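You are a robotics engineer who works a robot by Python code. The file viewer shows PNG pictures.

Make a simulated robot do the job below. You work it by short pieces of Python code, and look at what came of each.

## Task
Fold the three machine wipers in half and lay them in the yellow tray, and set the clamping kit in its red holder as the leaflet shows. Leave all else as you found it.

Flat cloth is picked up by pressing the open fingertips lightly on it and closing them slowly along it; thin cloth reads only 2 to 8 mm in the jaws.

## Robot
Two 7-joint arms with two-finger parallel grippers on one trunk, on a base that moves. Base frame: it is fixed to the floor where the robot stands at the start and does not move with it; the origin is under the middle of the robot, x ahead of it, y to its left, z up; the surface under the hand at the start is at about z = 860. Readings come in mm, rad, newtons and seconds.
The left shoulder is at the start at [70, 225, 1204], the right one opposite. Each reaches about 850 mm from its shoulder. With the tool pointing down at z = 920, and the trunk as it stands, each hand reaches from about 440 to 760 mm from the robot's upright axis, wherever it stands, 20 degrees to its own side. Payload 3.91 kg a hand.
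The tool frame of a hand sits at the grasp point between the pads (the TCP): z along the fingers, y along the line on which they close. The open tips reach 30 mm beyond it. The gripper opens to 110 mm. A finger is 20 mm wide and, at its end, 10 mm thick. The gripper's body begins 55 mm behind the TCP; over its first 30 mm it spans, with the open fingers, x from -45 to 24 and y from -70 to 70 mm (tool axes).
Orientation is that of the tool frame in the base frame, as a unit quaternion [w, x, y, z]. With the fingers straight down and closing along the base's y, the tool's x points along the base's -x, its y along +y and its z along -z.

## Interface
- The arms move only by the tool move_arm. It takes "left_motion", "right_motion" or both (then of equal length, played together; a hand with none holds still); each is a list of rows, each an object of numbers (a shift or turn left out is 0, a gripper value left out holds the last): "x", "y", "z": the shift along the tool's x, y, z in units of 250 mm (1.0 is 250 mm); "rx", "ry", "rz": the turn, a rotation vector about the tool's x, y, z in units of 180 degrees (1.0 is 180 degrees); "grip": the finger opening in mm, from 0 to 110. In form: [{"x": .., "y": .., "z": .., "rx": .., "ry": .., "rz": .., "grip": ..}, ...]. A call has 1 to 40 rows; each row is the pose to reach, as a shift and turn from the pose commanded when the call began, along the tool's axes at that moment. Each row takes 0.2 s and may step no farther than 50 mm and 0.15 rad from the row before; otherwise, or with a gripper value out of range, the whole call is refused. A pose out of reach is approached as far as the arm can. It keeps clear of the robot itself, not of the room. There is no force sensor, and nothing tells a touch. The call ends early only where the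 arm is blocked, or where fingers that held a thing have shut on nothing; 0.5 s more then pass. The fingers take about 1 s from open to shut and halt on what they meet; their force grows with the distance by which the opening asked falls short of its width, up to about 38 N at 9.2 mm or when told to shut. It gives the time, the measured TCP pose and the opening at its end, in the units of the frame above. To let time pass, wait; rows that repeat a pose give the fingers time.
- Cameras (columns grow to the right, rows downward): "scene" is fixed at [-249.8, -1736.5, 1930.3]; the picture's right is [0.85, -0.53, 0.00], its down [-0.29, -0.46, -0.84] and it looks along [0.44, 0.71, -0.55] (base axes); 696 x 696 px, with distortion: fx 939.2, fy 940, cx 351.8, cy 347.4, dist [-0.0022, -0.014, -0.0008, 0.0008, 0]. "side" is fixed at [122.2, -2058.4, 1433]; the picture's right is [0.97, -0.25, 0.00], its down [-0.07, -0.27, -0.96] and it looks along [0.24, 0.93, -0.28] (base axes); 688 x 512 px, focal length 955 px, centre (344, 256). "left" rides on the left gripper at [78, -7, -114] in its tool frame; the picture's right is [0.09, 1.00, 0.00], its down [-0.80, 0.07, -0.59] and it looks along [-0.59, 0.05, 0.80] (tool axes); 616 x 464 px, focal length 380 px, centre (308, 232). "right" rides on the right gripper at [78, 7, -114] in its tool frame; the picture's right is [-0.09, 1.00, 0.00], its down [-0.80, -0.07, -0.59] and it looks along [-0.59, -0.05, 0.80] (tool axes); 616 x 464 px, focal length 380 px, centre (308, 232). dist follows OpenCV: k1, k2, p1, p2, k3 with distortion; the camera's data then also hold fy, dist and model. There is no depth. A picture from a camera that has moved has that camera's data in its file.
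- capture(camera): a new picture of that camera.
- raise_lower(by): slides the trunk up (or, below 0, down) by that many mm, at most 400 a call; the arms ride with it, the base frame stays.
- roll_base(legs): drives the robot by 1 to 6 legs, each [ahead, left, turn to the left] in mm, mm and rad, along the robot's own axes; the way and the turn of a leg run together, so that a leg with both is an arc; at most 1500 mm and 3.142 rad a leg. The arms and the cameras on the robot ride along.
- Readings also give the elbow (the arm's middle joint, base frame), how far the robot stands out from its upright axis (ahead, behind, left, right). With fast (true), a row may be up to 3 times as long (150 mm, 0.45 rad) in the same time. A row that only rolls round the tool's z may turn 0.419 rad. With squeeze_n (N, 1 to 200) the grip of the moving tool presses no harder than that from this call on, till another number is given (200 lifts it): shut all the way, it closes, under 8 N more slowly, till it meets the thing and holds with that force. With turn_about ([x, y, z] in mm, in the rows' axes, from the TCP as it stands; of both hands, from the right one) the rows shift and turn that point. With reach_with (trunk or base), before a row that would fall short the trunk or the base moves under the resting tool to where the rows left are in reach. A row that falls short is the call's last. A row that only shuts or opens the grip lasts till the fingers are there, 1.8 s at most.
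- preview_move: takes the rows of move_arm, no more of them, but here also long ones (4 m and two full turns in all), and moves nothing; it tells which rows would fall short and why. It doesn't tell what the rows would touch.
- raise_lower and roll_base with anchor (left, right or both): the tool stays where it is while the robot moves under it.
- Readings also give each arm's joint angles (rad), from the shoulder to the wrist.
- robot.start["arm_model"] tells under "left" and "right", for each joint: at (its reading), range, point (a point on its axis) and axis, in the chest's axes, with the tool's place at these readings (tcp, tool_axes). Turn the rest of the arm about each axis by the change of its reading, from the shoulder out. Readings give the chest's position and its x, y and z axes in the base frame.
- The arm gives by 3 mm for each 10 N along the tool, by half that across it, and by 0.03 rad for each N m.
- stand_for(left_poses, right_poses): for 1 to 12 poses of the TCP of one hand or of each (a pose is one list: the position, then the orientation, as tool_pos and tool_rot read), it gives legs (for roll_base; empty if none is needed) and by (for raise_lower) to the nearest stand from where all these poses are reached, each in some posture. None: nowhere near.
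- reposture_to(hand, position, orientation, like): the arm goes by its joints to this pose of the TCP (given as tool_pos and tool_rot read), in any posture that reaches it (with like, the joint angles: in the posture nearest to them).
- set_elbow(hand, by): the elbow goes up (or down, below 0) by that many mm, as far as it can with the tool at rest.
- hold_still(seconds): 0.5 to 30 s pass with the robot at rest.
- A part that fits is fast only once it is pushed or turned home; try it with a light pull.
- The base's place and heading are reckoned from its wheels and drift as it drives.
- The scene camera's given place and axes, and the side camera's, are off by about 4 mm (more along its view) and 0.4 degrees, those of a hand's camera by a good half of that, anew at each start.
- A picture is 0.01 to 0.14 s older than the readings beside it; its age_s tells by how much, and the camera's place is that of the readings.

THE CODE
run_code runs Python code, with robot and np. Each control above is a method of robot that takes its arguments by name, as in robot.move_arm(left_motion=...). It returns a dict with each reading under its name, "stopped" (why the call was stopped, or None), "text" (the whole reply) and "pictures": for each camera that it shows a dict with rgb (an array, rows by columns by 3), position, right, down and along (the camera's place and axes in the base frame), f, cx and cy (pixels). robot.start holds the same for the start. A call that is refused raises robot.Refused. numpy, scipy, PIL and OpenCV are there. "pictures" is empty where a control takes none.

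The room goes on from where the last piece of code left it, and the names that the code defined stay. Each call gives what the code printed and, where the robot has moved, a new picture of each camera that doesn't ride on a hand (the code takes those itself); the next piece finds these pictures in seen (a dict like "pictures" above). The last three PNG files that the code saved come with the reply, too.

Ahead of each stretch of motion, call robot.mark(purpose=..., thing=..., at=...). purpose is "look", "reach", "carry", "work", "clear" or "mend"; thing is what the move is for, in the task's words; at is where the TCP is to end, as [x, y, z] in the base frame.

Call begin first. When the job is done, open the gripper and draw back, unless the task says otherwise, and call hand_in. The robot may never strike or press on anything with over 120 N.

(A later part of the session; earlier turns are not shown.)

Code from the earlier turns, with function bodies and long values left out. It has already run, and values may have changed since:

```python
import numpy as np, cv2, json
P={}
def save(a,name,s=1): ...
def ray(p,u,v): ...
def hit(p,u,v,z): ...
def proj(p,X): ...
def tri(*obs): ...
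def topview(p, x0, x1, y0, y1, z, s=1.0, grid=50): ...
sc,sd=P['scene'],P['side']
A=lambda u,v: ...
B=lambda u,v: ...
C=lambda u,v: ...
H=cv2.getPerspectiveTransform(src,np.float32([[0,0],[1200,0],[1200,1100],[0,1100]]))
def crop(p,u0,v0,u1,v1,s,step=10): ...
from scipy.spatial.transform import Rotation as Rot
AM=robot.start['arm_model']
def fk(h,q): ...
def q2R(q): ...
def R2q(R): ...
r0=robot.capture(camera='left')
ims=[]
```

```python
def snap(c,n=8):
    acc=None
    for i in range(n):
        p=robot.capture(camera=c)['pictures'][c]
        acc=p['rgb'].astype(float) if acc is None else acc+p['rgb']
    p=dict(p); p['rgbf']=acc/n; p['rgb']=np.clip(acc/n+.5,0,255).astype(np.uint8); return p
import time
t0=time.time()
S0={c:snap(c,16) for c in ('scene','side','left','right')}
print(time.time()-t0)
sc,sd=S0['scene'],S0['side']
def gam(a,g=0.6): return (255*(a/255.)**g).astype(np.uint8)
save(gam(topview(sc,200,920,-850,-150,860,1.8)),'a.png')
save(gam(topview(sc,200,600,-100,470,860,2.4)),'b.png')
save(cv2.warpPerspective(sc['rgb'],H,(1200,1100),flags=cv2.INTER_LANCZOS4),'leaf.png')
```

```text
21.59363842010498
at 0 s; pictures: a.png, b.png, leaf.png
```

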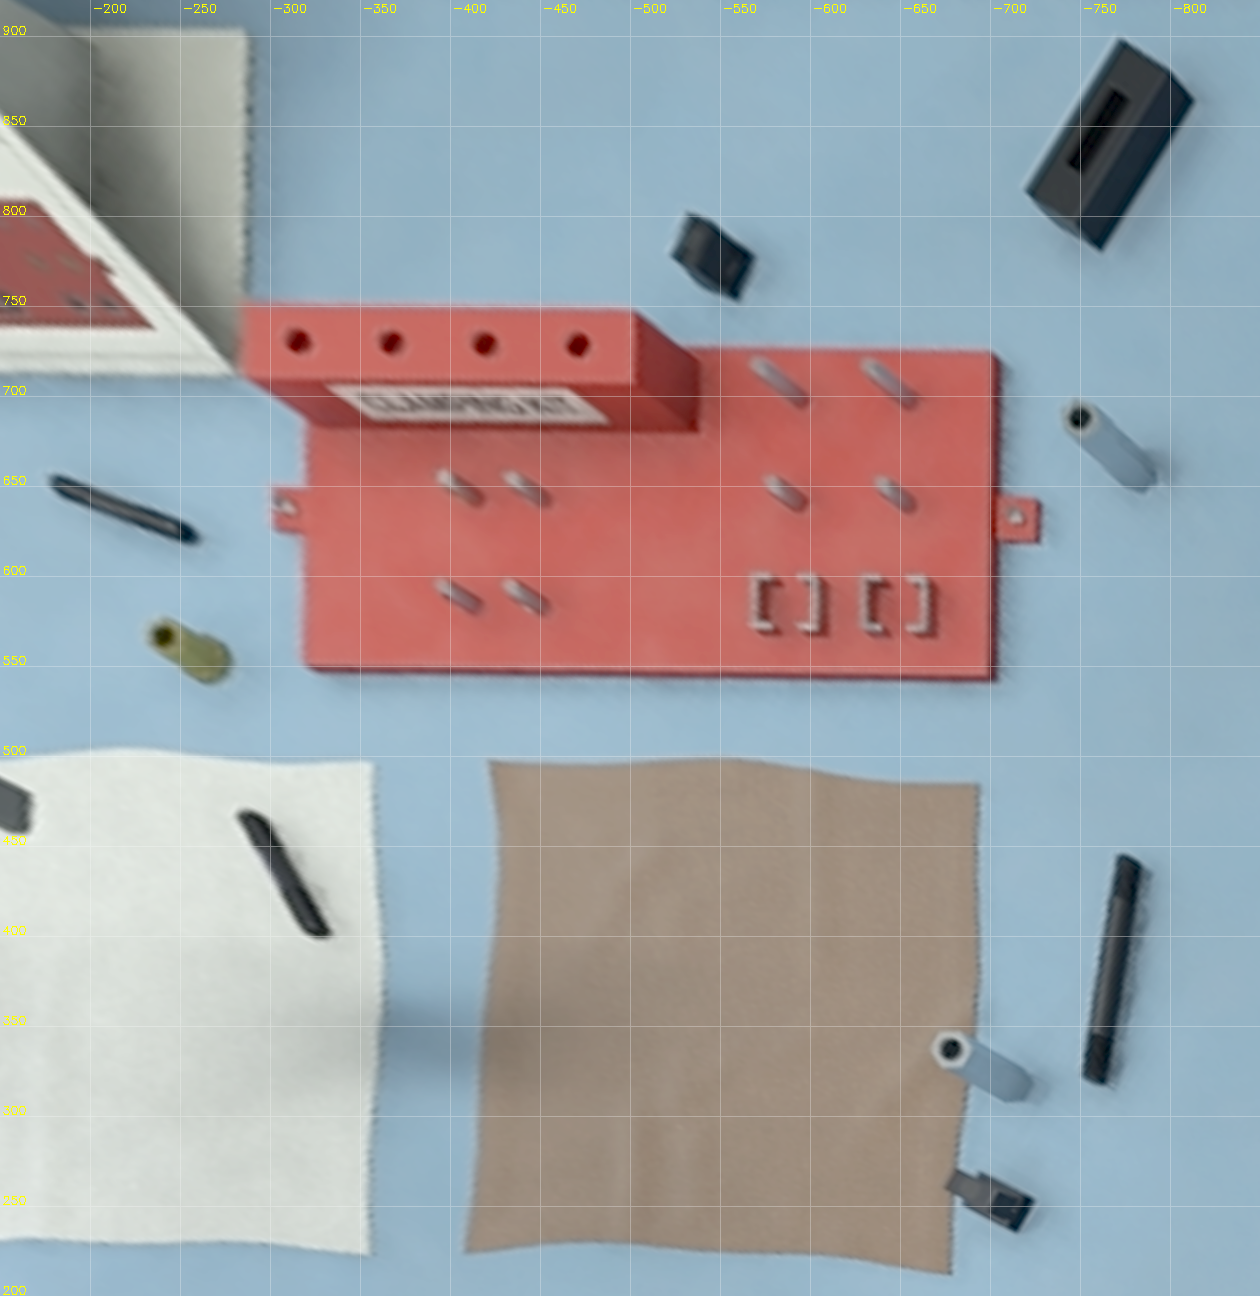

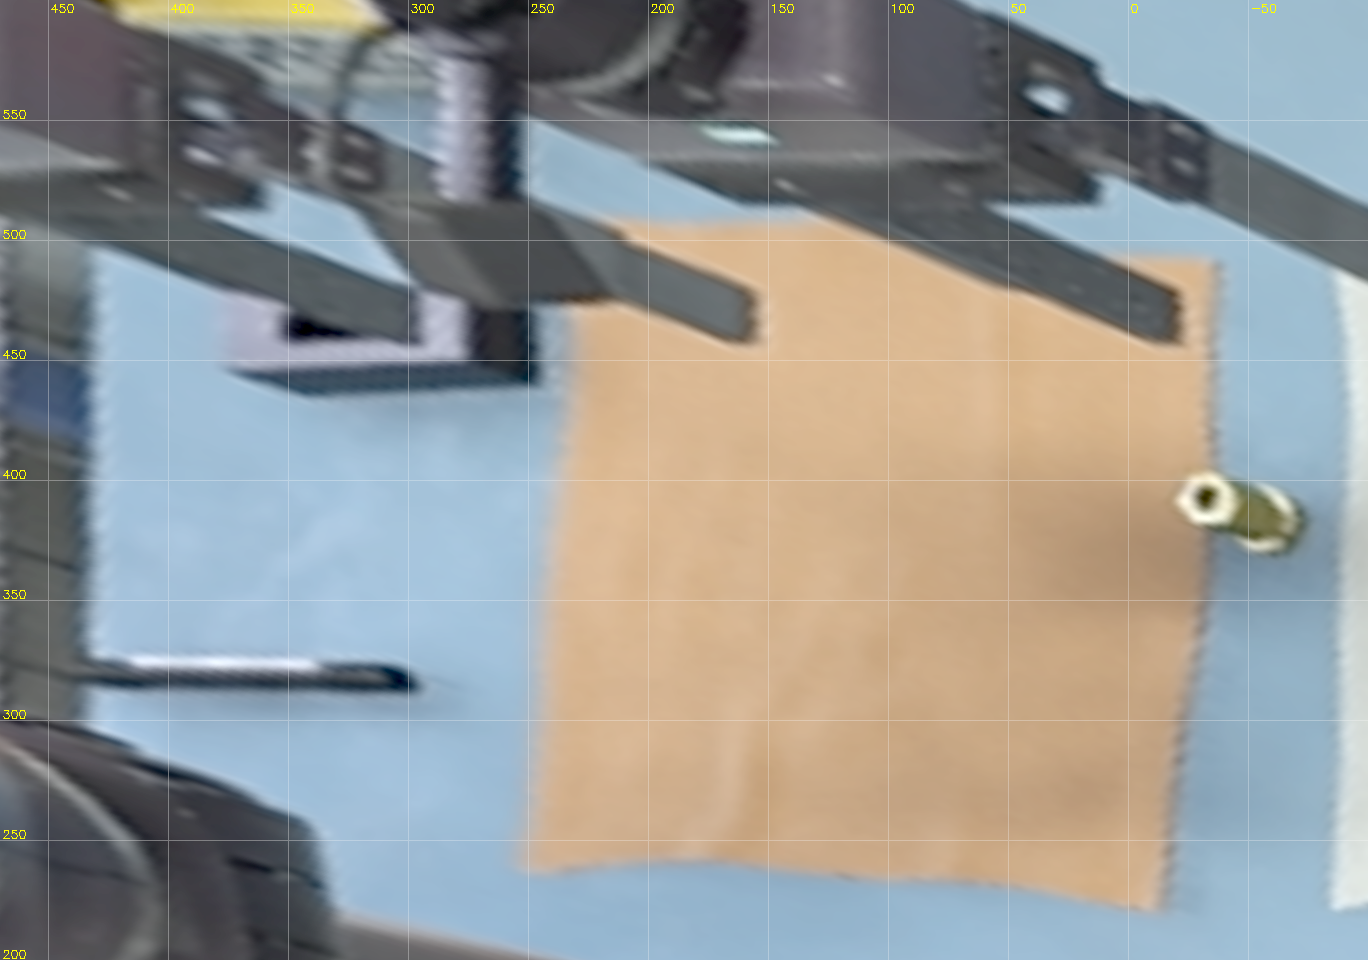

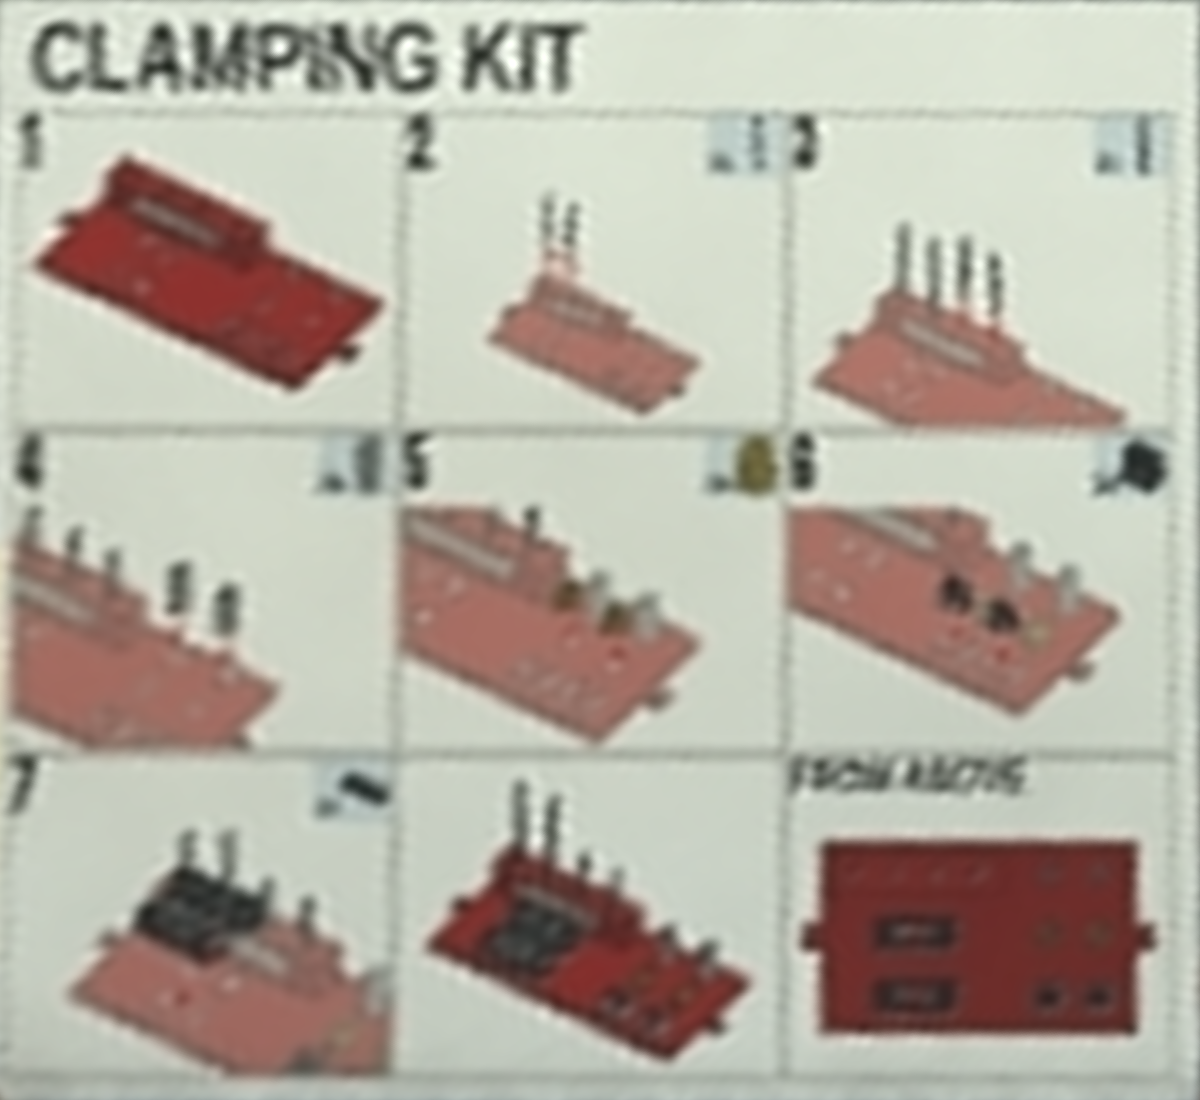

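```python
nrm=lambda v:np.asarray(v,float)/np.linalg.norm(v)
Rz=lambda a:Rot.from_euler('z',a,degrees=True).as_matrix()
Ry=lambda a:Rot.from_euler('y',a,degrees=True).as_matrix()
Rx=lambda a:Rot.from_euler('x',a,degrees=True).as_matrix()
RD=np.diag([-1.,1,-1])
def ori(az,tilt=0,flip=False):
    # az: heading (deg) toward which the fingers lean by tilt; camera on the near/under side unless flip
    R=Rz(az)@Ry(-tilt)@RD
    return R@Rz(180) if flip else R
def rodr(a,t):
    K=np.array([[0,-a[2],a[1]],[a[2],0,-a[0]],[-a[1],a[0],0]]); return np.eye(3)+np.sin(t)*K+(1-np.cos(t))*K@K
MM={h:dict(ax=[nrm(a) for a in AM[h]['axis']],pt=np.array(AM[h]['point']),at=np.array(AM[h]['at']),tcp=np.array(AM[h]['tcp']),R=np.array(AM[h]['tool_axes']).T,rg=np.array(AM[h]['range'])) for h in AM}
def fk(h,q):
    m=MM[h]; R=np.eye(3); t=np.zeros(3); pts=np.zeros((7,3));axs=np.zeros((7,3))
    for i in range(7):
        a=m['ax'][i];p=m['pt'][i]
        pts[i]=R@p+t;axs[i]=R@a
        Ri=rodr(a,q[i]-m['at'][i]); t=R@(p-Ri@p)+t; R=R@Ri
    return R@m['tcp']+t,R@m['R'],pts,axs
def rv(R):
    return cv2.Rodrigues(np.ascontiguousarray(R))[0].ravel()
def ik(h,p,R,q0,it=60,k=0.15):
    rg=MM[h]['rg'];mid=rg.mean(1);half=(rg[:,1]-rg[:,0])/2;q=np.array(q0,float)
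    for n in range(it):
        t,Rt,pts,axs=fk(h,q)
        e=np.r_[(p-t)/300,rv(R@Rt.T)]
        J=np.vstack([np.cross(axs,t-pts).T/300,axs.T])
        Jp=J.T@np.linalg.inv(J@J.T+1e-3*np.eye(6))
        u=(q-mid)/half; g=-k*u**5/half*3
        dq=Jp@e+((np.eye(7)-Jp@J)@g if n<it-8 else 0)
        dq*=min(1,0.4/max(1e-9,np.abs(dq).max()))
        q=np.clip(q+dq,rg[:,0],rg[:,1])
    t,Rt,pts,axs=fk(h,q)
    err=np.linalg.norm(p-t)+300*np.linalg.norm(rv(R@Rt.T))
    return q,err,np.minimum(q-rg[:,0],rg[:,1]-q),pts
def best(h,p,R,base,n=5):
    ch=np.array([base[0]+3,base[1],1204+base[2]]);Rb=Rz(base[3] if len(base)>3 else 0)
    pl=Rb.T@(np.array(p,float)-ch);Rl=Rb.T@R;out=None
    for q0 in ([0.5,0.8,-0.3,1.5,0,0,0],[1,1.4,-1,1.5,0,0,2],[1,1.4,-1,1.5,0,0,-2],[0.1,2.2,0,2,-1,.6,2.2],[2.6,0,-2.2,1.9,-.5,.7,-2.6])[:n]:
        q,e,mg,pts=ik(h,pl,Rl,q0,40)
        s=(min(mg.min(),.6) if e<2 else -e/100)
        if out is None or s>out[0]: out=(s,q,pts[3])
    return out
print(ori(0,45).round(2))
tasks=[('left','studA +y',(315,365,890),ori(90,45)),('left','studA +y flip',(315,365,890),ori(90,45,True)),('left','studA -y',(315,365,890),ori(-90,45)),
('left','hole1',(703,-350,990),ori(-20,45)),('left','hole1 flip',(703,-350,990),ori(-20,45,True)),
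('right','studB +x',(380,-770,890),ori(-8,45)),('right','studB +x flip',(380,-770,890),ori(-8,45,True)),('right','studB -x',(380,-770,890),ori(172,45)),
('right','hole2',(703,-400,990),ori(10,45)),('right','hole2 flip',(703,-400,990),ori(10,45,True)),
('right','coup1',(322,-712,900),ori(0)),('right','coup2',(660,-783,900),ori(0)),('right','cpin',(697,-592,910),ori(0)),
('right','T1',(250,-710,895),ori(0)),('right','T2',(770,-555,895),ori(0)),('right','cl2',(835,-775,895),ori(-33)),('right','cl2 t',(835,-775,895),ori(-33,20)),
('left','cl1',(455,295,895),ori(90)),('left','clpin',(640,-428,900),ori(90)),('left','clpin',(640,-428,900),ori(-90)),('left','fn1',(383,-60,900),ori(0)),('left','fpin',(638,-592,905),ori(0))]
np.set_printoptions(precision=2)
t0=time.time()
for h,n,p,R in tasks:
    print(h,n,*['%.2f'%best(h,p,R,b)[0] for b in [(0,0,0),(0,-400,0),(100,-400,0),(150,-420,0),(100,-400,-80),(150,-420,80)]],best(h,p,R,(100,-400,0))[1])
print(time.time()-t0)
```

```text
[[-0.7  0.   0.7]
 [ 0.   1.   0. ]
 [-0.7  0.  -0.7]]
left studA +y -0.38 0.60 0.60 0.60 0.58 0.60 [-0.27  0.37  1.02  1.71  0.19 -1.23  0.52]
left studA +y flip -0.37 0.60 0.60 0.52 0.47 0.60 [ 0.8   1.96 -1.51  1.67 -0.71 -0.56 -0.24]
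left studA -y 0.60 -1.50 -1.06 -1.37 -0.74 -1.13 [ 0.67  1.25 -1.97  0.03 -0.16  2.01  0.12]
left hole1 -3.30 0.54 0.42 0.39 0.36 0.60 [ 1.25  0.61 -1.24  1.75 -1.04 -0.69  2.  ]
left hole1 flip -3.30 0.60 0.60 0.52 0.49 0.60 [ 1.63  0.62 -1.71  1.78 -0.87 -0.51 -0.92]
right studB +x 0.60 0.15 -0.17 -0.75 -1.51 0.16 [-0.88 -0.1   0.89  2.51 -0.98 -0.54  0.77]
right studB +x flip 0.60 0.12 -0.23 -0.72 -2.02 0.16 [-0.12  2.05 -1.38  2.51  0.84 -0.51 -1.77]
right studB -x -1.24 -0.65 0.12 0.22 0.07 0.08 [-0.99  2.44  0.18  1.79 -1.12  0.88 -0.86]
right hole2 0.60 0.54 0.46 0.50 0.36 0.60 [ 0.51  0.06 -0.61  1.75  0.04 -1.43  0.44]
right hole2 flip 0.60 0.57 0.45 0.38 0.40 0.60 [ 1.71  0.36 -1.78  1.66 -1.02 -0.58 -0.54]
right coup1 0.60 0.18 -0.70 -2.01 -1.52 -0.12 [-1.15  1.33  0.98  2.51 -1.47 -0.21  2.38]
right coup2 -3.15 0.33 0.19 0.18 0.14 0.25 [ 1.77  0.82 -2.09  1.2  -1.27  0.26  1.96]
right cpin -1.18 0.35 0.23 0.25 0.21 0.26 [ 1.77  0.4  -2.09  1.15 -1.24  0.35  2.33]
right T1 0.60 -0.11 -2.18 -2.87 -2.92 -0.42 [ 0.85  2.22 -1.4   2.51 -1.02 -0.24  2.13]
right T2 -1.66 -0.64 0.24 0.21 0.07 0.31 [ 0.93 -0.08  0.05  0.81 -0.47 -1.76  0.5 ]
right cl2 -4.53 -1.41 -0.44 0.41 -0.25 0.19 [ 1.14  0.22  0.1   0.43 -0.   -1.58  0.35]
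right cl2 t -3.48 -0.81 0.60 0.48 0.48 0.59 [ 0.98  0.22 -0.04  0.68 -0.06 -1.35  0.5 ]
left cl1 0.23 0.38 0.32 0.33 0.20 0.27 [-0.77  2.25 -0.6   1.24 -0.11  0.79 -2.67]
left clpin -5.37 0.07 0.32 0.37 0.31 0.36 [ 1.78 -0.08 -2.12  1.12 -1.14  0.43 -1.9 ]
left clpin -5.67 0.09 0.30 0.34 0.32 0.32 [ 1.77 -0.08 -2.09  1.11 -1.16  0.41  1.23]
left fn1 0.12 0.41 0.11 -0.03 0.02 0.16 [ 0.06  1.78 -0.34  2.4  -1.24 -0.06  2.35]
left fpin -7.44 -2.05 -1.85 -0.89 -1.77 -0.82 [ 0.84 -0.4  -0.47  0.77  0.04 -1.76  0.7 ]
5.645697832107544
at 0 s; pictures: none, as the robot has not moved
```

```python
tasks=[('left','studA',(315,365,886),ori(90,40)),('left','hole1',(690,-345,1000),ori(-30,50,True)),
('right','studB',(380,-770,886),ori(-8,40)),('right','hole2',(690,-400,1000),ori(10,50,True)),
('left','ss2',(635,-220,886),ori(-66,40)),('left','hole3',(690,-445,945),ori(-30,50,True)),
('right','ss1',(435,-310,886),ori(30,40)),('right','hole4',(690,-504,945),ori(0,50,True)),
('right','coup1',(322,-712,905),ori(0)),('right','coup2',(660,-783,905),ori(0)),('right','cpin',(697,-652,940),ori(0)),
('right','fn1',(383,-60,900),ori(30)),
('right','T1',(250,-710,895),ori(-110)),('right','T2',(770,-555,895),ori(-30)),('right','cl2 t',(825,-770,895),ori(-33,30)),
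('left','cl1',(455,295,895),ori(90)),('left','clpin',(640,-440,930),ori(-90)),('left','clpinf',(582,-428,930),ori(-90))]
print(' '*22,*['%6s'%t[1][:6] for t in tasks])
for b in [(100,-200,0,0),(100,-250,0,0),(100,-250,60,0),(140,-250,60,0),(140,-250,100,0),(60,-280,60,0),(100,-300,100,0),(100,-250,60,-10),(140,-200,60,-15),(140,-280,60,10),(170,-230,60,0)]:
    print('%22s'%str(b),*['%6.2f'%best(h,p,R,b)[0] for h,n,p,R in tasks])
def rel(C,p,R,g=None):
    d=C[1].T@(np.asarray(p,float)-C[0])/250; w=Rot.from_matrix(C[1].T@R).as_rotvec()/np.pi
    row=dict(x=float(d[0]),y=float(d[1]),z=float(d[2]),rx=float(w[0]),ry=float(w[1]),rz=float(w[2]))
    if g is not None: row['grip']=float(g)
    return row
CMD={h:(np.array(robot.start[h+'_tool_pos']),q2R(robot.start[h+'_tool_rot'])) for h in ('left','right')}
r=robot.preview_move(right_motion=[rel(CMD['right'],(280,-520,950),ori(-8,40)),rel(CMD['right'],(280,-520,886),ori(-8,40))])
print(r)
r=robot.preview_move(left_motion=[rel(CMD['left'],(215,615,950),ori(90,40)),rel(CMD['left'],(215,615,886),ori(90,40))])
print(r)
```

```text
studA  hole1  studB  hole2    ss2  hole3    ss1  hole4  coup1  coup2   cpin    fn1     T1     T2  cl2 t    cl1  clpin clpinf
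     (100, -200, 0, 0)   0.26   0.53   0.39   0.54   0.60   0.22  -0.13   0.60   0.38   0.35   0.14  -0.04   0.20   0.28  -0.02   0.29  -2.80  -2.15
     (100, -250, 0, 0)   0.38   0.60   0.33   0.54   0.60   0.39   0.04   0.57   0.23   0.14   0.16  -0.15   0.12   0.25   0.54   0.23  -1.87  -0.93
    (100, -250, 60, 0)   0.51   0.60   0.46   0.60   0.60   0.39   0.18   0.60   0.31   0.25   0.19   0.09   0.23   0.44   0.26   0.06  -1.66  -0.93
    (140, -250, 60, 0)   0.38   0.60   0.44   0.45   0.60   0.43   0.12   0.51   0.25   0.19   0.20   0.07   0.19   0.28   0.60   0.19  -1.38  -0.46
   (140, -250, 100, 0)   0.42   0.60   0.55   0.50   0.60   0.42   0.24   0.59   0.32   0.23   0.23   0.18   0.27   0.38   0.60   0.15  -1.28  -0.41
     (60, -280, 60, 0)   0.60   0.60   0.45   0.60   0.60   0.43   0.30   0.60   0.32   0.48   0.24  -0.07   0.21  -0.07  -0.28   0.11  -1.40  -0.72
   (100, -300, 100, 0)   0.55   0.60   0.44   0.60   0.60   0.53   0.36   0.60   0.28   0.27   0.22  -0.15   0.21   0.44   0.35   0.21  -0.51   0.06
  (100, -250, 60, -10)   0.33   0.60   0.47   0.60   0.60   0.60   0.27   0.60   0.39   0.45   0.27   0.01   0.27  -0.09  -0.34   0.28  -0.05   0.17
  (140, -200, 60, -15)   0.31   0.60   0.58   0.60   0.60   0.60   0.18   0.60   0.47   0.43   0.27   0.07   0.29   0.30  -0.34   0.30   0.00   0.15
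   (140, -280, 60, 10)   0.56   0.60   0.41   0.33   0.60   0.31   0.13   0.38   0.15   0.21   0.20   0.07   0.13   0.20   0.60   0.08  -1.76  -1.19
    (170, -230, 60, 0)   0.29   0.60   0.50   0.34   0.60   0.39   0.06   0.42   0.27   0.18   0.19   0.05   0.22   0.22   0.60   0.19  -1.52  -0.62
{'stopped': None, 'text': 'every row is in reach', 'every row is in reach': '', 'pictures': {}}
{'stopped': None, 'text': 'left hand would fall short: row 1, 2 (row 1: joint 4, 5 at its end (1 is at the shoulder); short by 442.0 mm and 1.082 rad; another posture of the arm reaches the last pose; with reach_with the robot looks for a place from which the rows are in reach)', 'left hand would fall short': 'row 1, 2 (row 1: joint 4, 5 at its end (1 is at the shoulder); short by 442.0 mm and 1.082 rad; another posture of the arm reaches the last pose; with reach_with the robot looks for a place from which the rows are in reach)', 'pictures': {}}
at 0 s; pictures: scene, side
```

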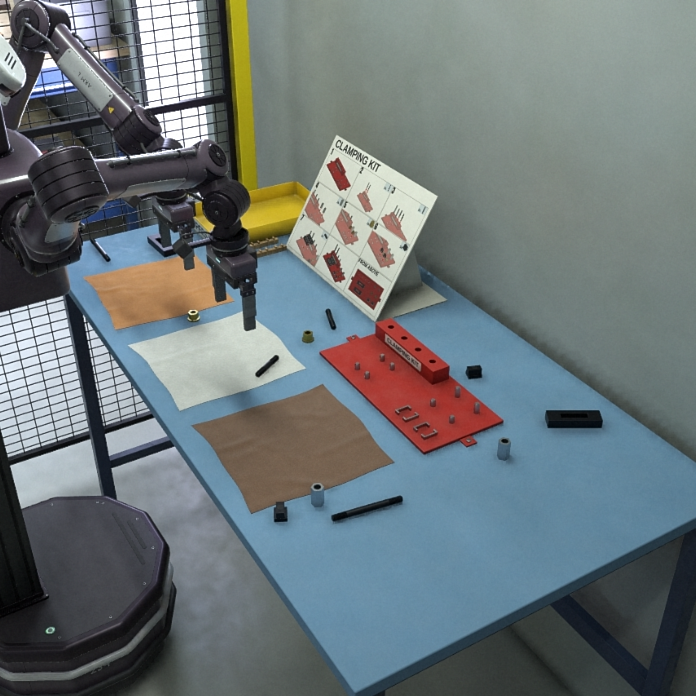

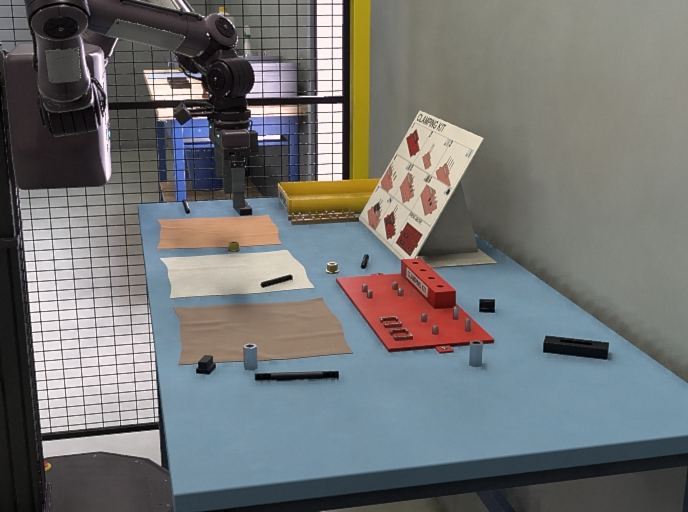

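```python
from scipy.spatial.transform import Slerp
from scipy.ndimage import uniform_filter1d
VP,VR=46.,0.14
def ang(Ra,Rb): return float(np.linalg.norm(rv(Ra.T@Rb))) if np.trace(Ra.T@Rb)>-0.9 else float(Rot.from_matrix(Ra.T@Rb).magnitude())
class W:
    # waypoint; v = speed share on the way to it; g = opening to have there
    def __init__(s,p,R,g=None,v=1.): s.p=np.array(p,float);s.R=np.array(R,float);s.g=g;s.v=v
def dense(C,wps,g0,blend=2.0):
    ps=[C[0]];qs=[Rot.from_matrix(C[1]).as_quat()];gs=[g0];p0,R0=C;K=20
    for w in wps:
        d=max(np.linalg.norm(w.p-p0)/VP,ang(R0,w.R)/VR)/w.v
        n=max(1,int(np.ceil(d*K)));t=np.arange(1,n+1)/n
        wv=Rot.from_matrix(R0.T@w.R).as_rotvec()
        Q=(Rot.from_matrix(R0)*Rot.from_rotvec(t[:,None]*wv)).as_quat()
        g1=gs[-1] if w.g is None else w.g; ga=gs[-1]
        for i in range(n):
            ps.append(p0+(w.p-p0)*t[i]); q=Q[i]; qs.append(q if q@qs[-1]>0 else -q); gs.append(ga+(g1-ga)*t[i])
        p0,R0=w.p,w.R
    X=np.c_[np.array(ps),np.array(qs),np.array(gs)]
    m=int(blend*K)//2*2+1
    X=np.r_[np.repeat(X[:1],m,0),X,np.repeat(X[-1:],m,0)]
    X=uniform_filter1d(X,m,axis=0,mode='nearest')[m//2:len(X)-m//2]
    return X,(len(X)-1)/K
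def sample(X,n):
    t=np.linspace(0,len(X)-1,n+1)[1:]
    Y=np.stack([np.interp(t,np.arange(len(X)),X[:,j]) for j in range(8)],1)
    return [(y[:3],Rot.from_quat(y[3:7]).as_matrix(),y[7]) for y in Y]
def coarse(C,wps,g0=110,n=None):
    X,T=dense(C,wps,g0); return sample(X,n or min(40,int(np.ceil(T))))
def prev(h,wps,off=(0,0,0),C=None,n=None):
    C=C or CMD[h]; off=np.array(off,float)
    wps=[W(w.p-off,w.R,w.g,w.v) for w in wps]
    S=coarse(C,wps,n=n)
    try: r=robot.preview_move(**{h+'_motion':[rel(C,p,R) for p,R,g in S]})['text']
    except robot.Refused as e: r='REFUSED '+str(e)
    return len(S),r
def arc(h,base,p0,p1,R0,R1,n=4,rmin=380,zup=0):
    # waypoints from p0 to p1 (excluded ends) kept at rmin or more from the shoulder's upright
    sh=np.array([base[0]+70,base[1]+(225 if h=='left' else -225)]);out=[]
    p0=np.array(p0,float);p1=np.array(p1,float)
    a0=np.arctan2(*(p0[:2]-sh)[::-1]);a1=np.arctan2(*(p1[:2]-sh)[::-1])
    for t in np.arange(1,n)/n:
        p=p0+(p1-p0)*t;d=p[:2]-sh;r=np.linalg.norm(d)
        if r<rmin: p[:2]=sh+d/r*rmin
        p[2]+=zup*np.sin(np.pi*t)
        out.append(p)
    return out
def lerpo(o0,o1,t):
    # orientation given as (az, tilt, roll): lean heading, lean, and the camera's yaw offset
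    v0=o0[1]*np.array([np.cos(np.radians(o0[0])),np.sin(np.radians(o0[0]))]);v1=o1[1]*np.array([np.cos(np.radians(o1[0])),np.sin(np.radians(o1[0]))])
    v=v0+(v1-v0)*t;yaw=o0[2]+(o1[2]-o0[2])*t
    return (np.degrees(np.arctan2(v[1],v[0])),np.linalg.norm(v),yaw)
def O(az,tilt,yaw):
    # lean by tilt toward az, from the upright tool turned by yaw (yaw=az: camera underneath, yaw=az+-180: on top)
    return Rz(az)@Ry(-tilt)@Rz(yaw-az)@RD
def travel(h,base,p0,o0,p1,o1,n=6,rmin=380,zup=0,g=None):
    ps=arc(h,base,p0,p1,None,None,n,rmin,zup)+[np.array(p1,float)]
    return [W(p,O(*lerpo(o0,o1,(i+1)/n)),g) for i,p in enumerate(ps)]
for b in [(100,-250,60),(120,-300,80),(100,-300,100)]:
    b=np.array(b,float);print('== stand',b)
    for yawA,yawH in [(90,150),(90,-210),(-90,-30),(270,330)]:
        s=CMD['left'][0]+b
        w=travel('left',b,s,(0,0,0),(315,330,960),(90,40,yawA))+[W((315,350,886),O(90,40,yawA)),W((315,330,980),O(90,40,yawA))]
        w+=travel('left',b,(315,330,980),(90,40,yawA),(690,-345,1020),(-30,50,yawH))+[W((690,-345,955),O(-30,50,yawH))]
        print('L',yawA,yawH,prev('left',w,b))
    for yawA,yawH in [(-8,180),(-8,-180),(172,0),(172,360)]:
        s=CMD['right'][0]+b
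        w=travel('right',b,s,(0,0,0),(350,-770,960),(-8,40,yawA),rmin=250)+[W((365,-770,886),O(-8,40,yawA)),W((380,-770,1000),O(-8,40,yawA))]
        w+=travel('right',b,(380,-770,1000),(-8,40,yawA),(690,-400,1020),(0,50,yawH),rmin=300)+[W((690,-400,955),O(0,50,yawH))]
        print('R',yawA,yawH,prev('right',w,b))
```

```text
== stand [ 100. -250.   60.]
L 90 150 (40, 'left hand would fall short: row 12, 13, 14, 15, 16, 17, 18, 19, 20, 21, 22, 23, 24, 25 (row 12: joint 3, 5 at its end (1 is at the shoulder); short by 29.0 mm and 0.052 rad; another posture of the arm reaches the last pose; with reach_with the robot looks for a place from which the rows are in reach)')
L 90 -210 (40, 'left hand would fall short: row 8, 9, 10, 11, 12, 13, 14, 15, 16, 17, 18, 19, 20, 21, 22, 23, 24, 25, 26, 27, 28, 29, 30, 31, 32, 33, 34, 35, 36 (row 8: joint 3, 5 at its end (1 is at the shoulder); short by 12.0 mm and 0.017 rad; another posture of the arm reaches the last pose; with reach_with the robot looks for a place from which the rows are in reach)')
L -90 -30 (40, 'left hand would fall short: row 4, 5, 6, 7, 8, 9, 10, 11, 12, 13, 14, 15, 16, 17, 18, 19, 20, 21, 22, 23, 24, 25, 26, 27, 28, 29, 30, 31, 32, 33, 34, 35, 36, 37, 38, 39, 40 (row 4: joint 3, 7 at its end (1 is at the shoulder); short by 28.0 mm and 0.07 rad; another posture of the arm reaches the last pose; with reach_with the robot looks for a place from which the rows are in reach)')
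L 270 330 (40, 'left hand would fall short: row 16, 17, 18, 19, 20, 21, 22, 23, 24, 25, 26, 27, 28, 29, 30 (row 16: joint 3, 5 at its end (1 is at the shoulder); short by 43.0 mm and 0.209 rad; another posture of the arm reaches the last pose; with reach_with the robot looks for a place from which the rows are in reach)')
R -8 180 (37, "right hand would fall short: row 36 (row 36: the arm would meet the robot's body; short by 22.0 mm and 4.869 rad; another posture of the arm reaches the last pose; with reach_with the robot looks for a place from which the rows are in reach)")
R -8 -180 (35, 'right hand would fall short: row 21, 22, 23, 24, 25, 26, 27, 28, 29, 30, 31, 32, 33, 34, 35 (row 21: joint 2, 3, 7 at its end (1 is at the shoulder); short by 7.0 mm and 0.035 rad; another posture of the arm reaches the last pose; with reach_with the robot looks for a place from which the rows are in reach)')
R 172 0 (40, 'every row is in reach')
R 172 360 (40, 'right hand would fall short: row 22, 23, 24, 25, 26, 27, 28, 29, 30, 31, 32, 33, 34, 35, 36, 37, 38, 39, 40 (row 22: joint 5, 7 at its end (1 is at the shoulder); short by 6.0 mm and 1.274 rad; another posture of the arm reaches the last pose; with reach_with the robot looks for a place from which the rows are in reach)')
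== stand [ 120. -300.   80.]
L 90 150 (40, 'left hand would fall short: row 12, 13, 14, 15, 16, 17, 18, 19, 20, 21, 22, 23, 24, 25, 26 (row 12: joint 3, 5 at its end (1 is at the shoulder); short by 38.0 mm and 0.052 rad; another posture of the arm reaches the last pose; with reach_with the robot looks for a place from which the rows are in reach)')
L 90 -210 (40, 'left hand would fall short: row 8, 9, 10, 11, 12, 13, 14, 15, 16, 17, 18, 19, 20, 21, 22, 23, 24, 25, 26, 27, 28, 29, 30, 31, 32, 33, 34, 35, 36, 37 (row 8: joint 3, 5 at its end (1 is at the shoulder); short by 23.0 mm and 0.035 rad; another posture of the arm reaches the last pose; with reach_with the robot looks for a place from which the rows are in reach)')
L -90 -30 (40, 'left hand would fall short: row 4, 5, 6, 7, 8, 9, 10, 11, 12, 13, 14, 15, 16, 17, 18, 19, 20, 21, 22, 23, 24, 25, 26, 27, 28, 29, 30, 31, 32, 33, 34, 35, 36, 37, 38, 39, 40 (row 4: joint 3, 7 at its end (1 is at the shoulder); short by 35.0 mm and 0.087 rad; another posture of the arm reaches the last pose; with reach_with the robot looks for a place from which the rows are in reach)')
L 270 330 (40, 'left hand would fall short: row 15, 16, 17 (row 15: joint 3, 5 at its end (1 is at the shoulder); short by 40.0 mm and 0.175 rad; another posture of the arm reaches the last pose; with reach_with the robot looks for a place from which the rows are in reach)')
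R -8 180 (37, 'right hand would fall short: row 17, 18, 31, 32, 33, 34, 35, 36 (row 17: joint 2, 4 at its end (1 is at the shoulder); short by 21.0 mm and 0.14 rad; the last pose is in reach with the trunk moved by -50.0 mm; with reach_with the robot looks for a place from which the rows are in reach)')
R -8 -180 (35, 'right hand would fall short: row 17, 21, 22, 23, 24, 25, 26, 27, 28, 29, 30, 31, 32, 33, 34, 35 (row 17: joint 2, 4 at its end (1 is at the shoulder); short by 22.0 mm and 0.14 rad; the last pose is in reach with the trunk moved by -50.0 mm; with reach_with the robot looks for a place from which the rows are in reach)')
R 172 0 (40, 'right hand would fall short: row 26, 36, 37, 38, 39, 40 (row 26: joint 2, 4 at its end (1 is at the shoulder); short by 15.0 mm and 0.087 rad; another posture of the arm reaches the last pose; with reach_with the robot looks for a place from which the rows are in reach)')
R 172 360 (40, 'right hand would fall short: row 22, 23, 24, 25, 26, 27, 28, 29, 30, 31, 32, 33, 34, 35, 36, 37, 38, 39, 40 (row 22: joint 2, 4 at its end (1 is at the shoulder); short by 24.0 mm and 5.376 rad; another posture of the arm reaches the last pose; with reach_with the robot looks for a place from which the rows are in reach)')
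== stand [ 100. -300.  100.]
L 90 150 (40, 'left hand would fall short: row 12, 13, 14, 15, 16, 17, 18, 19, 20, 21, 22, 23, 24, 25 (row 12: joint 3, 5 at its end (1 is at the shoulder); short by 16.0 mm and 0.017 rad; another posture of the arm reaches the last pose; with reach_with the robot looks for a place from which the rows are in reach)')
L 90 -210 (40, 'left hand would fall short: row 8, 9, 10, 11, 12, 13, 14, 15, 16, 17, 18, 19, 20, 21, 22, 23, 24, 25, 26, 27, 28, 29, 30, 31, 32, 33, 34, 35, 36, 37 (row 8: joint 3, 5 at its end (1 is at the shoulder); short by 4.0 mm and 0.0 rad; another posture of the arm reaches the last pose; with reach_with the robot looks for a place from which the rows are in reach)')
L -90 -30 (40, 'left hand would fall short: row 4, 5, 6, 7, 8, 9, 10, 11, 12, 13, 14, 15, 16, 17, 18, 19, 20, 21, 22, 23, 24, 25, 26, 27, 28, 29, 30, 31, 32, 33, 34, 35, 36, 37, 38, 39, 40 (row 4: joint 3, 7 at its end (1 is at the shoulder); short by 34.0 mm and 0.087 rad; another posture of the arm reaches the last pose; with reach_with the robot looks for a place from which the rows are in reach)')
L 270 330 (40, 'left hand would fall short: row 15, 16, 17 (row 15: joint 3, 5 at its end (1 is at the shoulder); short by 12.0 mm and 0.052 rad; another posture of the arm reaches the last pose; with reach_with the robot looks for a place from which the rows are in reach)')
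R -8 180 (37, 'right hand would fall short: row 31, 32, 33, 34, 35, 36 (row 31: the arm would meet the other arm; short by 5.0 mm and 0.035 rad; another posture of the arm reaches the last pose; with reach_with the robot looks for a place from which the rows are in reach)')
R -8 -180 (36, 'right hand would fall short: row 21, 22, 23, 24, 25, 26, 27, 28, 29, 30, 31, 32, 33, 34, 35, 36 (row 21: joint 3, 7 at its end (1 is at the shoulder); short by 12.0 mm and 0.07 rad; another posture of the arm reaches the last pose; with reach_with the robot looks for a place from which the rows are in reach)')
R 172 0 (40, 'right hand would fall short: row 36, 37, 38, 39, 40 (row 36: the arm would meet the other arm; short by 16.0 mm and 0.105 rad; another posture of the arm reaches the last pose; with reach_with the robot looks for a place from which the rows are in reach)')
R 172 360 (40, 'right hand would fall short: row 22, 23, 24, 25, 26, 27, 28, 29, 30, 31, 32, 33, 34, 35, 36, 37, 38, 39, 40 (row 22: joint 5, 7 at its end (1 is at the shoulder); short by 7.0 mm and 1.292 rad; another posture of the arm reaches the last pose; with reach_with the robot looks for a place from which the rows are in reach)')
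at 0 s; pictures: scene, side
```

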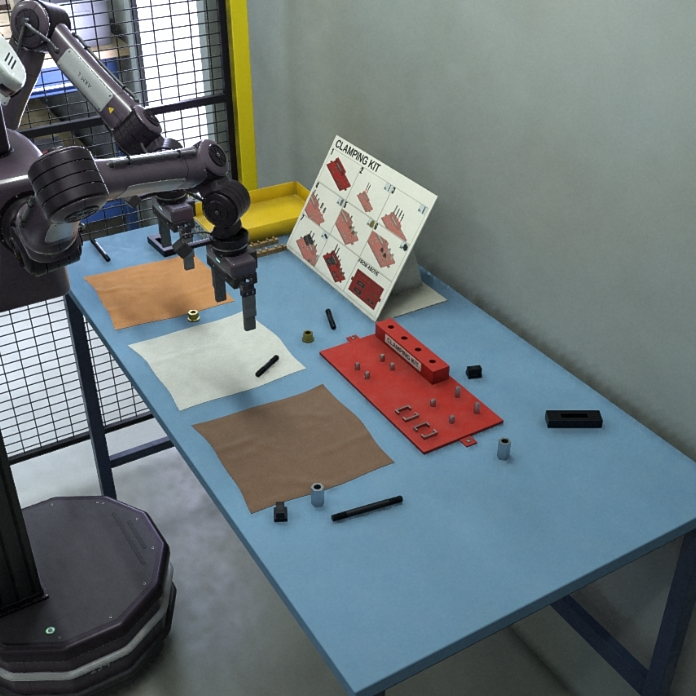

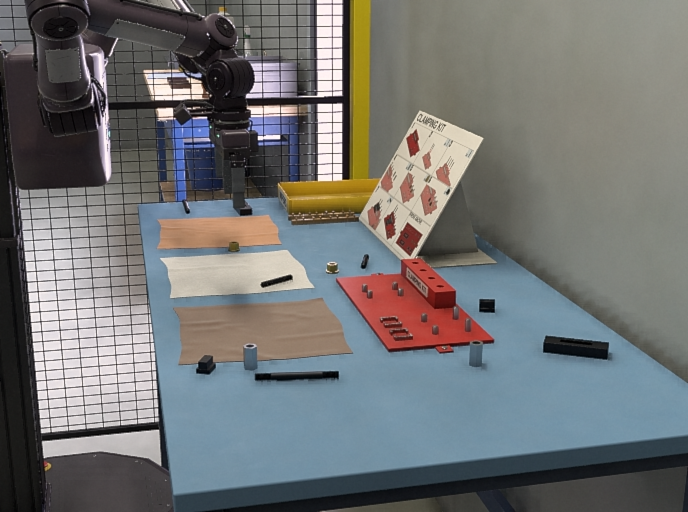

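```python
def swiv(h,pts):
    S=pts[1];d=nrm(pts[4]-S);e=pts[3]-S;e=e-d*(e@d)
    dn=np.array([0,0,-1.]);dn=nrm(dn-d*(dn@d));out=np.cross(dn,d)*(-1 if h=='left' else 1)
    return np.degrees(np.arctan2(e@out,e@dn))
def segbox(a,b,lo,hi):
    t=np.linspace(0,1,9)[:,None];P_=a+(b-a)*t
    return np.linalg.norm(np.maximum(0,np.maximum(lo-P_,P_-hi)),axis=1).min()
def clear(h,pts,t):
    lo=np.array([-100,-140,-175]);hi=np.array([122,140,140])
    return min(segbox(pts[3],pts[5],lo,hi)-45,segbox(pts[5],t,lo,hi)-60,segbox((pts[2]+pts[3])/2,pts[3],lo,hi)-45)
def iksw(h,p,R,sw,q0,it=25):
    q=np.array(q0,float)
    for n in range(it):
        t,Rt,pts,axs=fk(h,q)
        s=swiv(h,pts);es=np.radians((sw-s+180)%360-180)
        e=np.r_[(p-t)/300,rv(R@Rt.T),es]
        if np.abs(e).max()<2e-3: return q,True,pts,t
        js=np.zeros(7)
        for i in range(4):
            pp=pts.copy();pp[i+1:]+=1e-4*np.cross(axs[i],pts[i+1:]-pts[i]);js[i]=np.radians((swiv(h,pp)-s+180)%360-180)/1e-4
        J=np.vstack([np.cross(axs,t-pts).T/300,axs.T,js])
        dq=J.T@np.linalg.solve(J@J.T+1e-4*np.eye(7),e);dq*=min(1,.5/np.abs(dq).max());q=q+dq
        q[3]=max(q[3],0.1)
    return q,False,pts,t
def chart(h,p,R,b,show7=False):
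    ch=np.array([b[0]+3,b[1],1204+b[2]]);Rb=Rz(b[3] if len(b)>3 else 0);pl=Rb.T@(np.array(p,float)-ch);Rl=Rb.T@R
    rg=MM[h]['rg'];s='';j7=[]
    q,_,_,_=ik(h,pl,Rl,[0.4,0.4,-0.3,1.5,0,-1,0],25,0)
    for sw in range(0,166,15):
        qq,ok,pts,t=iksw(h,pl,Rl,sw,q)
        if not ok:
            qq,ok,pts,t=iksw(h,pl,Rl,sw,[0.5+sw/110,0.5,-sw/60,1.5,-.6,-.5,q[6]],40)
        if not ok: s+=' ';j7.append(None);continue
        q=qq.copy();qq=(qq+np.pi)%(2*np.pi)-np.pi
        if np.cos(qq[4])<0: qq[4]=np.pi-qq[4];s+='?';j7.append(None);continue
        cands=[qq,np.r_[qq[0]+np.pi,np.pi-qq[1],qq[2]+np.pi,qq[3:]]]
        res=[]
        for c in cands:
            c=(c+np.pi)%(2*np.pi)-np.pi;mg=np.minimum(c-rg[:,0],rg[:,1]-c)[:6];res.append((mg.min(),mg.argmin()+1,c[1]>np.pi/2))
        m=max(res);j7.append(round(float(qq[6]),1))
        s+='c' if clear(h,pts,t)<0 else (('+' if m[2] else '#') if m[0]>0.1 else str(m[1]))
    return (s,j7) if show7 else s
tasks=[('left','studA',(315,350,886),O(90,40,90)),('left','hole1',(690,-345,1000),O(-30,50,150)),
('left','ss2',(640,-205,886),O(-66,40,-66)),('left','hole3',(690,-445,945),O(-30,50,150)),
('left','cl1',(455,280,893),O(90,30,90)),('left','clpinf',(582,-415,920),O(-90,30,-90)),
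('right','studB',(365,-768,886),O(-8,40,-8)),('right','hole2',(690,-400,1000),O(10,50,190)),
('right','ss1',(422,-318,886),O(30,40,30)),('right','ss1r',(448,-303,886),O(210,40,210)),('right','hole4',(690,-504,945),O(0,50,180)),
('right','coup1',(322,-712,905),O(0,0,0)),('right','coup2',(660,-783,905),O(0,0,0)),('right','cpin',(697,-592,940),O(0,0,0)),
('right','fn1',(383,-60,900),O(0,0,60)),('right','fn2',(552,-265,900),O(0,0,60)),
('right','T1',(250,-710,895),O(0,0,70)),('right','T2',(770,-555,895),O(0,0,-30)),('right','Tfr',(582,-590,900),O(0,0,90)),('right','cl2 t',(825,-770,895),O(-33,30,-33)),('right','clpin',(640,-440,920),O(0,0,90))]
stands=[(100,-250,60),(100,-250,150),(140,-270,100),(140,-270,150),(140,-270,200),(110,-330,150),(150,-220,150,-12)]
print(' '*14,*['%-20s'%str(b).replace(' ','') for b in stands])
t0=time.time()
for h,n,p,R in tasks: print('%-6s%-8s'%(h,n),*['|%-12s|      '%chart(h,p,R,b) for b in stands])
print(time.time()-t0)
print([swiv(h,fk(h,MM[h]['at'])[2]) for h in MM])
```

```text
(100,-250,60)        (100,-250,150)       (140,-270,100)       (140,-270,150)       (140,-270,200)       (110,-330,150)       (150,-220,150,-12)  
left  studA    |######++++++|       |########1++1|       |######2+++++|       |#######133++|       |#########1#1|       |########13++|       |cccc##11333+|      
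left  hole1    |c#########33|       |##########33|       |##########33|       |##########33|       |#########333|       |##########33|       |##########33|      
left  ss2      |5########333|       |#########333|       |#########333|       |#########333|       |#########333|       |#########331|       |#########331|      
left  hole3    |c########222|       |c########233|       |c#########22|       |c########233|       |c########333|       |##########33|       |c#########33|      
left  cl1      |?###5???????|       |#########311|       |5?5?????????|       |#########311|       |##########31|       |#########311|       |#######13++1|      
left  clpinf   |55########33|       |##########33|       |55########33|       |##########33|       |#########333|       |##########33|       |##########33|      
right studB    |??5###2+++++|       |5######1333+|       |??5###12++++|       |?5####123333|       |#######11111|       |ccc###111133|       |5######113++|      
right hole2    |#########333|       |#########333|       |#########333|       |#########333|       |#########333|       |#########333|       |#########333|      
right ss1      |########3333|       |########3333|       |########3332|       |########3332|       |########3333|       |########3332|       |########3333|      
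right ss1r     |6666666?????|       |666666??????|       |666666??????|       |666666??????|       |66666??????3|       |cc6666??????|       |666666??????|      
right hole4    |#########122|       |#########312|       |#########322|       |#########312|       |#########331|       |#########333|       |#########333|      
right coup1    |66666???????|       |c#5?????????|       |c#66????????|       |c#5?????????|       |c???5##13+++|       |c#5?????????|       |##5?????????|      
right coup2    |###555555555|       |##        ##|       |#55555###311|       |##########31|       |##########33|       |##########31|       |##       ###|      
right cpin     |#66??????322|       |#55555####32|       |#66????????2|       |#5???????312|       |##555#####31|       |#55555####33|       |##5555####33|      
right fn1      |ccc6????????|       |c ????????22|       |ccc?????????|       |c ????????2c|       |ccc22222222c|       |c  22222222c|       |c??????????c|      
right fn2      |6666????????|       |#5??????????|       |##6?????????|       |##??????????|       |#555#####333|       |c 555#####33|       |##??????????|      
right T1       |c666????????|       |?????5++++++|       |cc#5????????|       |?????51+++++|       |???5##1333++|       |c ??55333+++|       |?????5#3++++|      
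right T2       |##         3|       |            |       |##########33|       |###      #33|       |##     #####|       |##    ######|       |            |      
right Tfr      |6666????????|       |##??????????|       |##66????????|       |##??????????|       |#5555####331|       |##??????????|       |#5??????????|      
right cl2 t    |##          |       |            |       |##########33|       |#####    #33|       |            |       |###         |       |            |      
right clpin    |6666????????|       |#5?????????3|       |#666????????|       |##??????????|       |#5555####333|       |#5????????33|       |#5?????????3|      
6.738691806793213
[np.float64(159.3824319867747), np.float64(122.31829621578173)]
at 0 s; pictures: none, as the robot has not moved
```

```python
L1=np.hypot(300,20);L2=np.hypot(285,20);E1=np.arctan2(20,300);E2=np.arctan2(20,285)
def allik(h,pl,Rl,n=120):
    # all postures for a pose in the chest frame; returns q (N,7), elbow, w5, w6
    sg=1 if h=='left' else -1
    S=np.array([66.6,227.3 if sg>0 else -222.7,0.4]);z=Rl[:,2];W6=pl-190*z
    q7=np.linspace(-3.0,3.0,n);q6=np.linspace(-2.0,2.0,81)
    # zero pose: tool axes = RD; hand frame H = Rl RD^T = H6 * Rot(z*sg, q7)
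    H=Rl@RD.T;c,s=np.cos(sg*q7),np.sin(sg*q7)
    hx=c[:,None]*H[:,0]-s[:,None]*H[:,1];hy=s[:,None]*H[:,0]+c[:,None]*H[:,1];hz=H[:,2]
    def geo(hx,q6):
        c6,s6=np.cos(q6)[...,None],np.sin(q6)[...,None]
        x5=c6*hx-s6*hz; z5=s6*hx+c6*hz
        W5=W6+75*z5; d=S-W5; a=(d*x5).sum(-1); perp=d-a[...,None]*x5; b=np.linalg.norm(perp,axis=-1)
        return x5,z5,W5,perp/b[...,None],a,b
    out=[]
    for sz in (1,-1):
        x5,z5,W5,u,a,b=geo(hx[:,None,:],q6[None,:]*np.ones((n,1)))
        F=np.hypot(a-20,b-sz*285)-L1
        I,J=np.nonzero(F[:,:-1]*F[:,1:]<0)
        if not len(I): continue
        t=F[I,J]/(F[I,J]-F[I,J+1]);Q6=q6[J]+t*(q6[1]-q6[0])
        x5,z5,W5,u,a,b=geo(hx[I],Q6);z4=sz*u;y4=np.cross(z4,x5);E=W5+285*z4+20*x5
        Q5=sg*np.arctan2(-(z5*y4).sum(1),(z5*z4).sum(1))
        v=S-E;th=np.arctan2((v*x5).sum(1),(v*z4).sum(1));Q4=th+E1
        c4,s4=np.cos(Q4)[:,None],np.sin(Q4)[:,None];z3=s4*x5+c4*z4;x3=c4*x5-s4*z4
        for br in (0,1):
            s2=np.clip(-sg*z3[:,1],-1,1);Q2=np.arcsin(s2) if br==0 else np.pi-np.arcsin(s2);c2=np.cos(Q2)
            Q1=np.arctan2(-z3[:,0]/c2,z3[:,2]/c2);x1=np.c_[np.cos(Q1),0*Q1,np.sin(Q1)];y2=np.cross(z3,x1)
            Q3=sg*np.arctan2((x3*y2).sum(1),(x3*x1).sum(1))
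            out.append(np.c_[Q1,Q2,Q3,Q4,Q5,Q6,q7[I],E,W5])
    if not out: return np.zeros((0,13))
    A=np.vstack(out);rg=MM[h]['rg'];mg=np.minimum(A[:,:7]-rg[:,0],rg[:,1]-A[:,:7]).min(1)
    return A[mg>0]
for h in MM:
    t,R,pts,_=fk(h,MM[h]['at']);A=allik(h,t,R);i=np.abs(A[:,:7]-MM[h]['at']).sum(1).argmin() if len(A) else None
    print(h,len(A),MM[h]['at'],A[i] if len(A) else None, pts[3])
```

```text
left 15 [ 2.63 -0.08 -2.24  1.94 -0.49  0.75 -2.63] [  2.61  -0.07  -2.22   1.94  -0.52   0.74  -2.65 227.09 191.29 252.13 321.18 -19.24  83.46] [223.1 188.7 253.7]
right 6 [ 0.13  2.25 -0.01  2.21 -1.23  0.61  2.27] [   0.13    2.34   -0.06    2.22   -1.12    0.65    2.29   58.7  -438.77  209.41  311.48 -336.9   123.66] [  61.8 -455.1  191.5]
at 0 s; pictures: none, as the robot has not moved
```

```python
def postures(h,p,R,b,n=500,mg0=0.08):
    ch=np.array([b[0]+3,b[1]-2,1204+b[2]]);Rb=Rz(b[3] if len(b)>3 else 0);pl=Rb.T@(np.array(p,float)-ch);Rl=Rb.T@R
    A=allik(h,pl,Rl,n)
    if not len(A): return A,np.zeros(0),np.zeros(0),np.zeros(0)
    sg=1 if h=='left' else -1;S=np.array([66.6,225*sg,0]);E=A[:,7:10];W5=A[:,10:13]
    d=W5-S;d/=np.linalg.norm(d,axis=1)[:,None];e=E-S;dn=np.array([0,0,-1.])+d*d[:,2:3];dn/=np.linalg.norm(dn,axis=1)[:,None];o=-sg*np.cross(dn,d)
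    sw=np.degrees(np.arctan2((e*o).sum(1),(e*dn).sum(1)))
    rg=MM[h]['rg'];mg=np.minimum(A[:,:7]-rg[:,0],rg[:,1]-A[:,:7]).min(1)
    lo=np.array([-100,-140,-175]);hi=np.array([122,140,140]);t=np.linspace(0,1,6)[:,None,None]
    Pp=np.r_[E+(W5-E)*t,E+((S+E)/2-E)*t]
    cl=np.linalg.norm(np.maximum(0,np.maximum(lo-Pp,Pp-hi)),axis=2).min(0)-45
    cl=np.minimum(cl,E[:,2]+ch[2]-860-110)
    return A,sw,mg,cl
def chart(h,p,R,b):
    A,sw,mg,cl=postures(h,p,R,b);s=''
    for c in range(-15,196,15):
        m=np.abs((sw-c+180)%360-180)<=7.5 if len(A) else np.zeros(0,bool)
        ok=m&(mg>0.08)&(cl>0) if len(A) else m
        if ok.any():
            a=(A[ok,1]<np.pi/2).any();bb=(A[ok,1]>np.pi/2).any();s+='B' if a and bb else '#' if a else '+'
        elif m.any(): s+='c' if (m&(mg>0.08)).any() else '.'
        else: s+=' '
    return s
stands=[(100,-250,0),(100,-250,80),(100,-250,160),(140,-270,100),(140,-270,160),(140,-270,220),(110,-330,160)]
print(' '*14,*['%-18s'%str(b).replace(' ','') for b in stands])
t0=time.time()
for h,n,p,R in tasks: print('%-6s%-8s'%(h,n),*['|%-15s| '%chart(h,p,R,b) for b in stands])
print(time.time()-t0)
```

```text
(100,-250,0)       (100,-250,80)      (100,-250,160)     (140,-270,100)     (140,-270,160)     (140,-270,220)     (110,-330,160)    
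left  studA    |c  c#   .+++BB#|  |######BB+.+B+++|  |##########..   |  |#######B++.+B++|  |#########  ++  |  |###########.#  |  |########## .+  | 
left  hole1    |.c##########.  |  |cc##########   |  |c.#########.   |  |c###########   |  |#.#########.   |  |c #########    |  |c.#########    | 
left  ss2      |.  ########    |  |###########    |  |###########    |  |.##########    |  |###########    |  |###########    |  |###########    | 
left  hole3    | .##########   |  | .#########.   |  | .########.    |  |..#########.   |  |. #########    |  |..#########    |  |c.#########    | 
left  cl1      | ccc##. .++++  |  |  #### .#B+++  |  |####### ###    |  |#. ##  .#B++++ |  |########.##    |  |########.##.   |  |########..#    | 
left  clpinf   |    ########.  |  |.###########   |  |c##########.   |  |..##########   |  |c##########.   |  |c##########    |  |###########.   | 
right studB    |.   ###.+++++BB|  |  .####.+++++BB|  |.#######.   +B.|  |   ####..+++++B|  |  ######.    BB|  |#########.. #B#|  |  .c####.   .B | 
right hole2    |ccc######B#    |  |###########    |  |#.#########    |  |#.#########    |  |# #########    |  |# #########    |  |#.#########    | 
right ss1      |               |  |###BB#####     |  |###B######     |  |#BB######.     |  |#BB######.     |  |#########.     |  |##########     | 
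right ss1r     |          ##   |  |         .#.   |  |         ##    |  |         ##.   |  |        .##    |  |         ..    |  |               | 
right hole4    |cccc#####B+.   |  |#.########..   |  |# #########    |  |#.########.    |  |# #########    |  |# #########    |  |# #########    | 
right coup1    |       .+++++##|  |c#..   +++++BB#|  |####  ##+++B+++|  | c##.  +++++BBB|  |.##.  B#+++BB++|  |c.# .####.+B+  |  | ##   ###+B+++.| 
right coup2    |###     .##..  |  |#### .   ##.   |  |###        #.  |  |##   ..####    |  |###########.   |  |#####.   ###   |  |###########.   | 
right cpin     |        ###    |  |###.   .###    |  |####.######.   |  |###.   ####    |  |###  .#####    |  |###########.   |  |.#.  .#####.   | 
right fn1      |               |  |.cc.  ..       |  | c  ...        |  |.cc.           |  | c             |  |.cc.           |  |               | 
right fn2      |       .####.  |  |###.   #####   |  |###  .#####.   |  |###.  .#####   |  |###  .#####.   |  |c##########    |  | #. ..#####.   | 
right T1       |       .+++++##|  | .##   ++++++BB|  |cc.   #B++++BBB|  |  .    .+++++BB|  |..#   #.+++++BB|  |  .#####.  .BB |  | .   .## .++B+.| 
right T2       |##         ..  |  |###         .  |  |               |  |###########.   |  |####.     ##   |  |##           ..|  |##           ..| 
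right Tfr      |       .#B++   |  |###.   ###..   |  |###  .#####    |  |###.  .###..   |  |###  .#####    |  |###########    |  |###  .#####    | 
right cl2 t    |#####.    ##   |  |               |  |               |  |############   |  |####.       .  |  |               |  |               | 
right clpin    |        ###    |  |###    ####    |  |###  .#####    |  |###.   ####    |  |###   #####    |  |###.#######    |  |###  .#####.   | 
1.8612120151519775
at 0 s; pictures: none, as the robot has not moved
```

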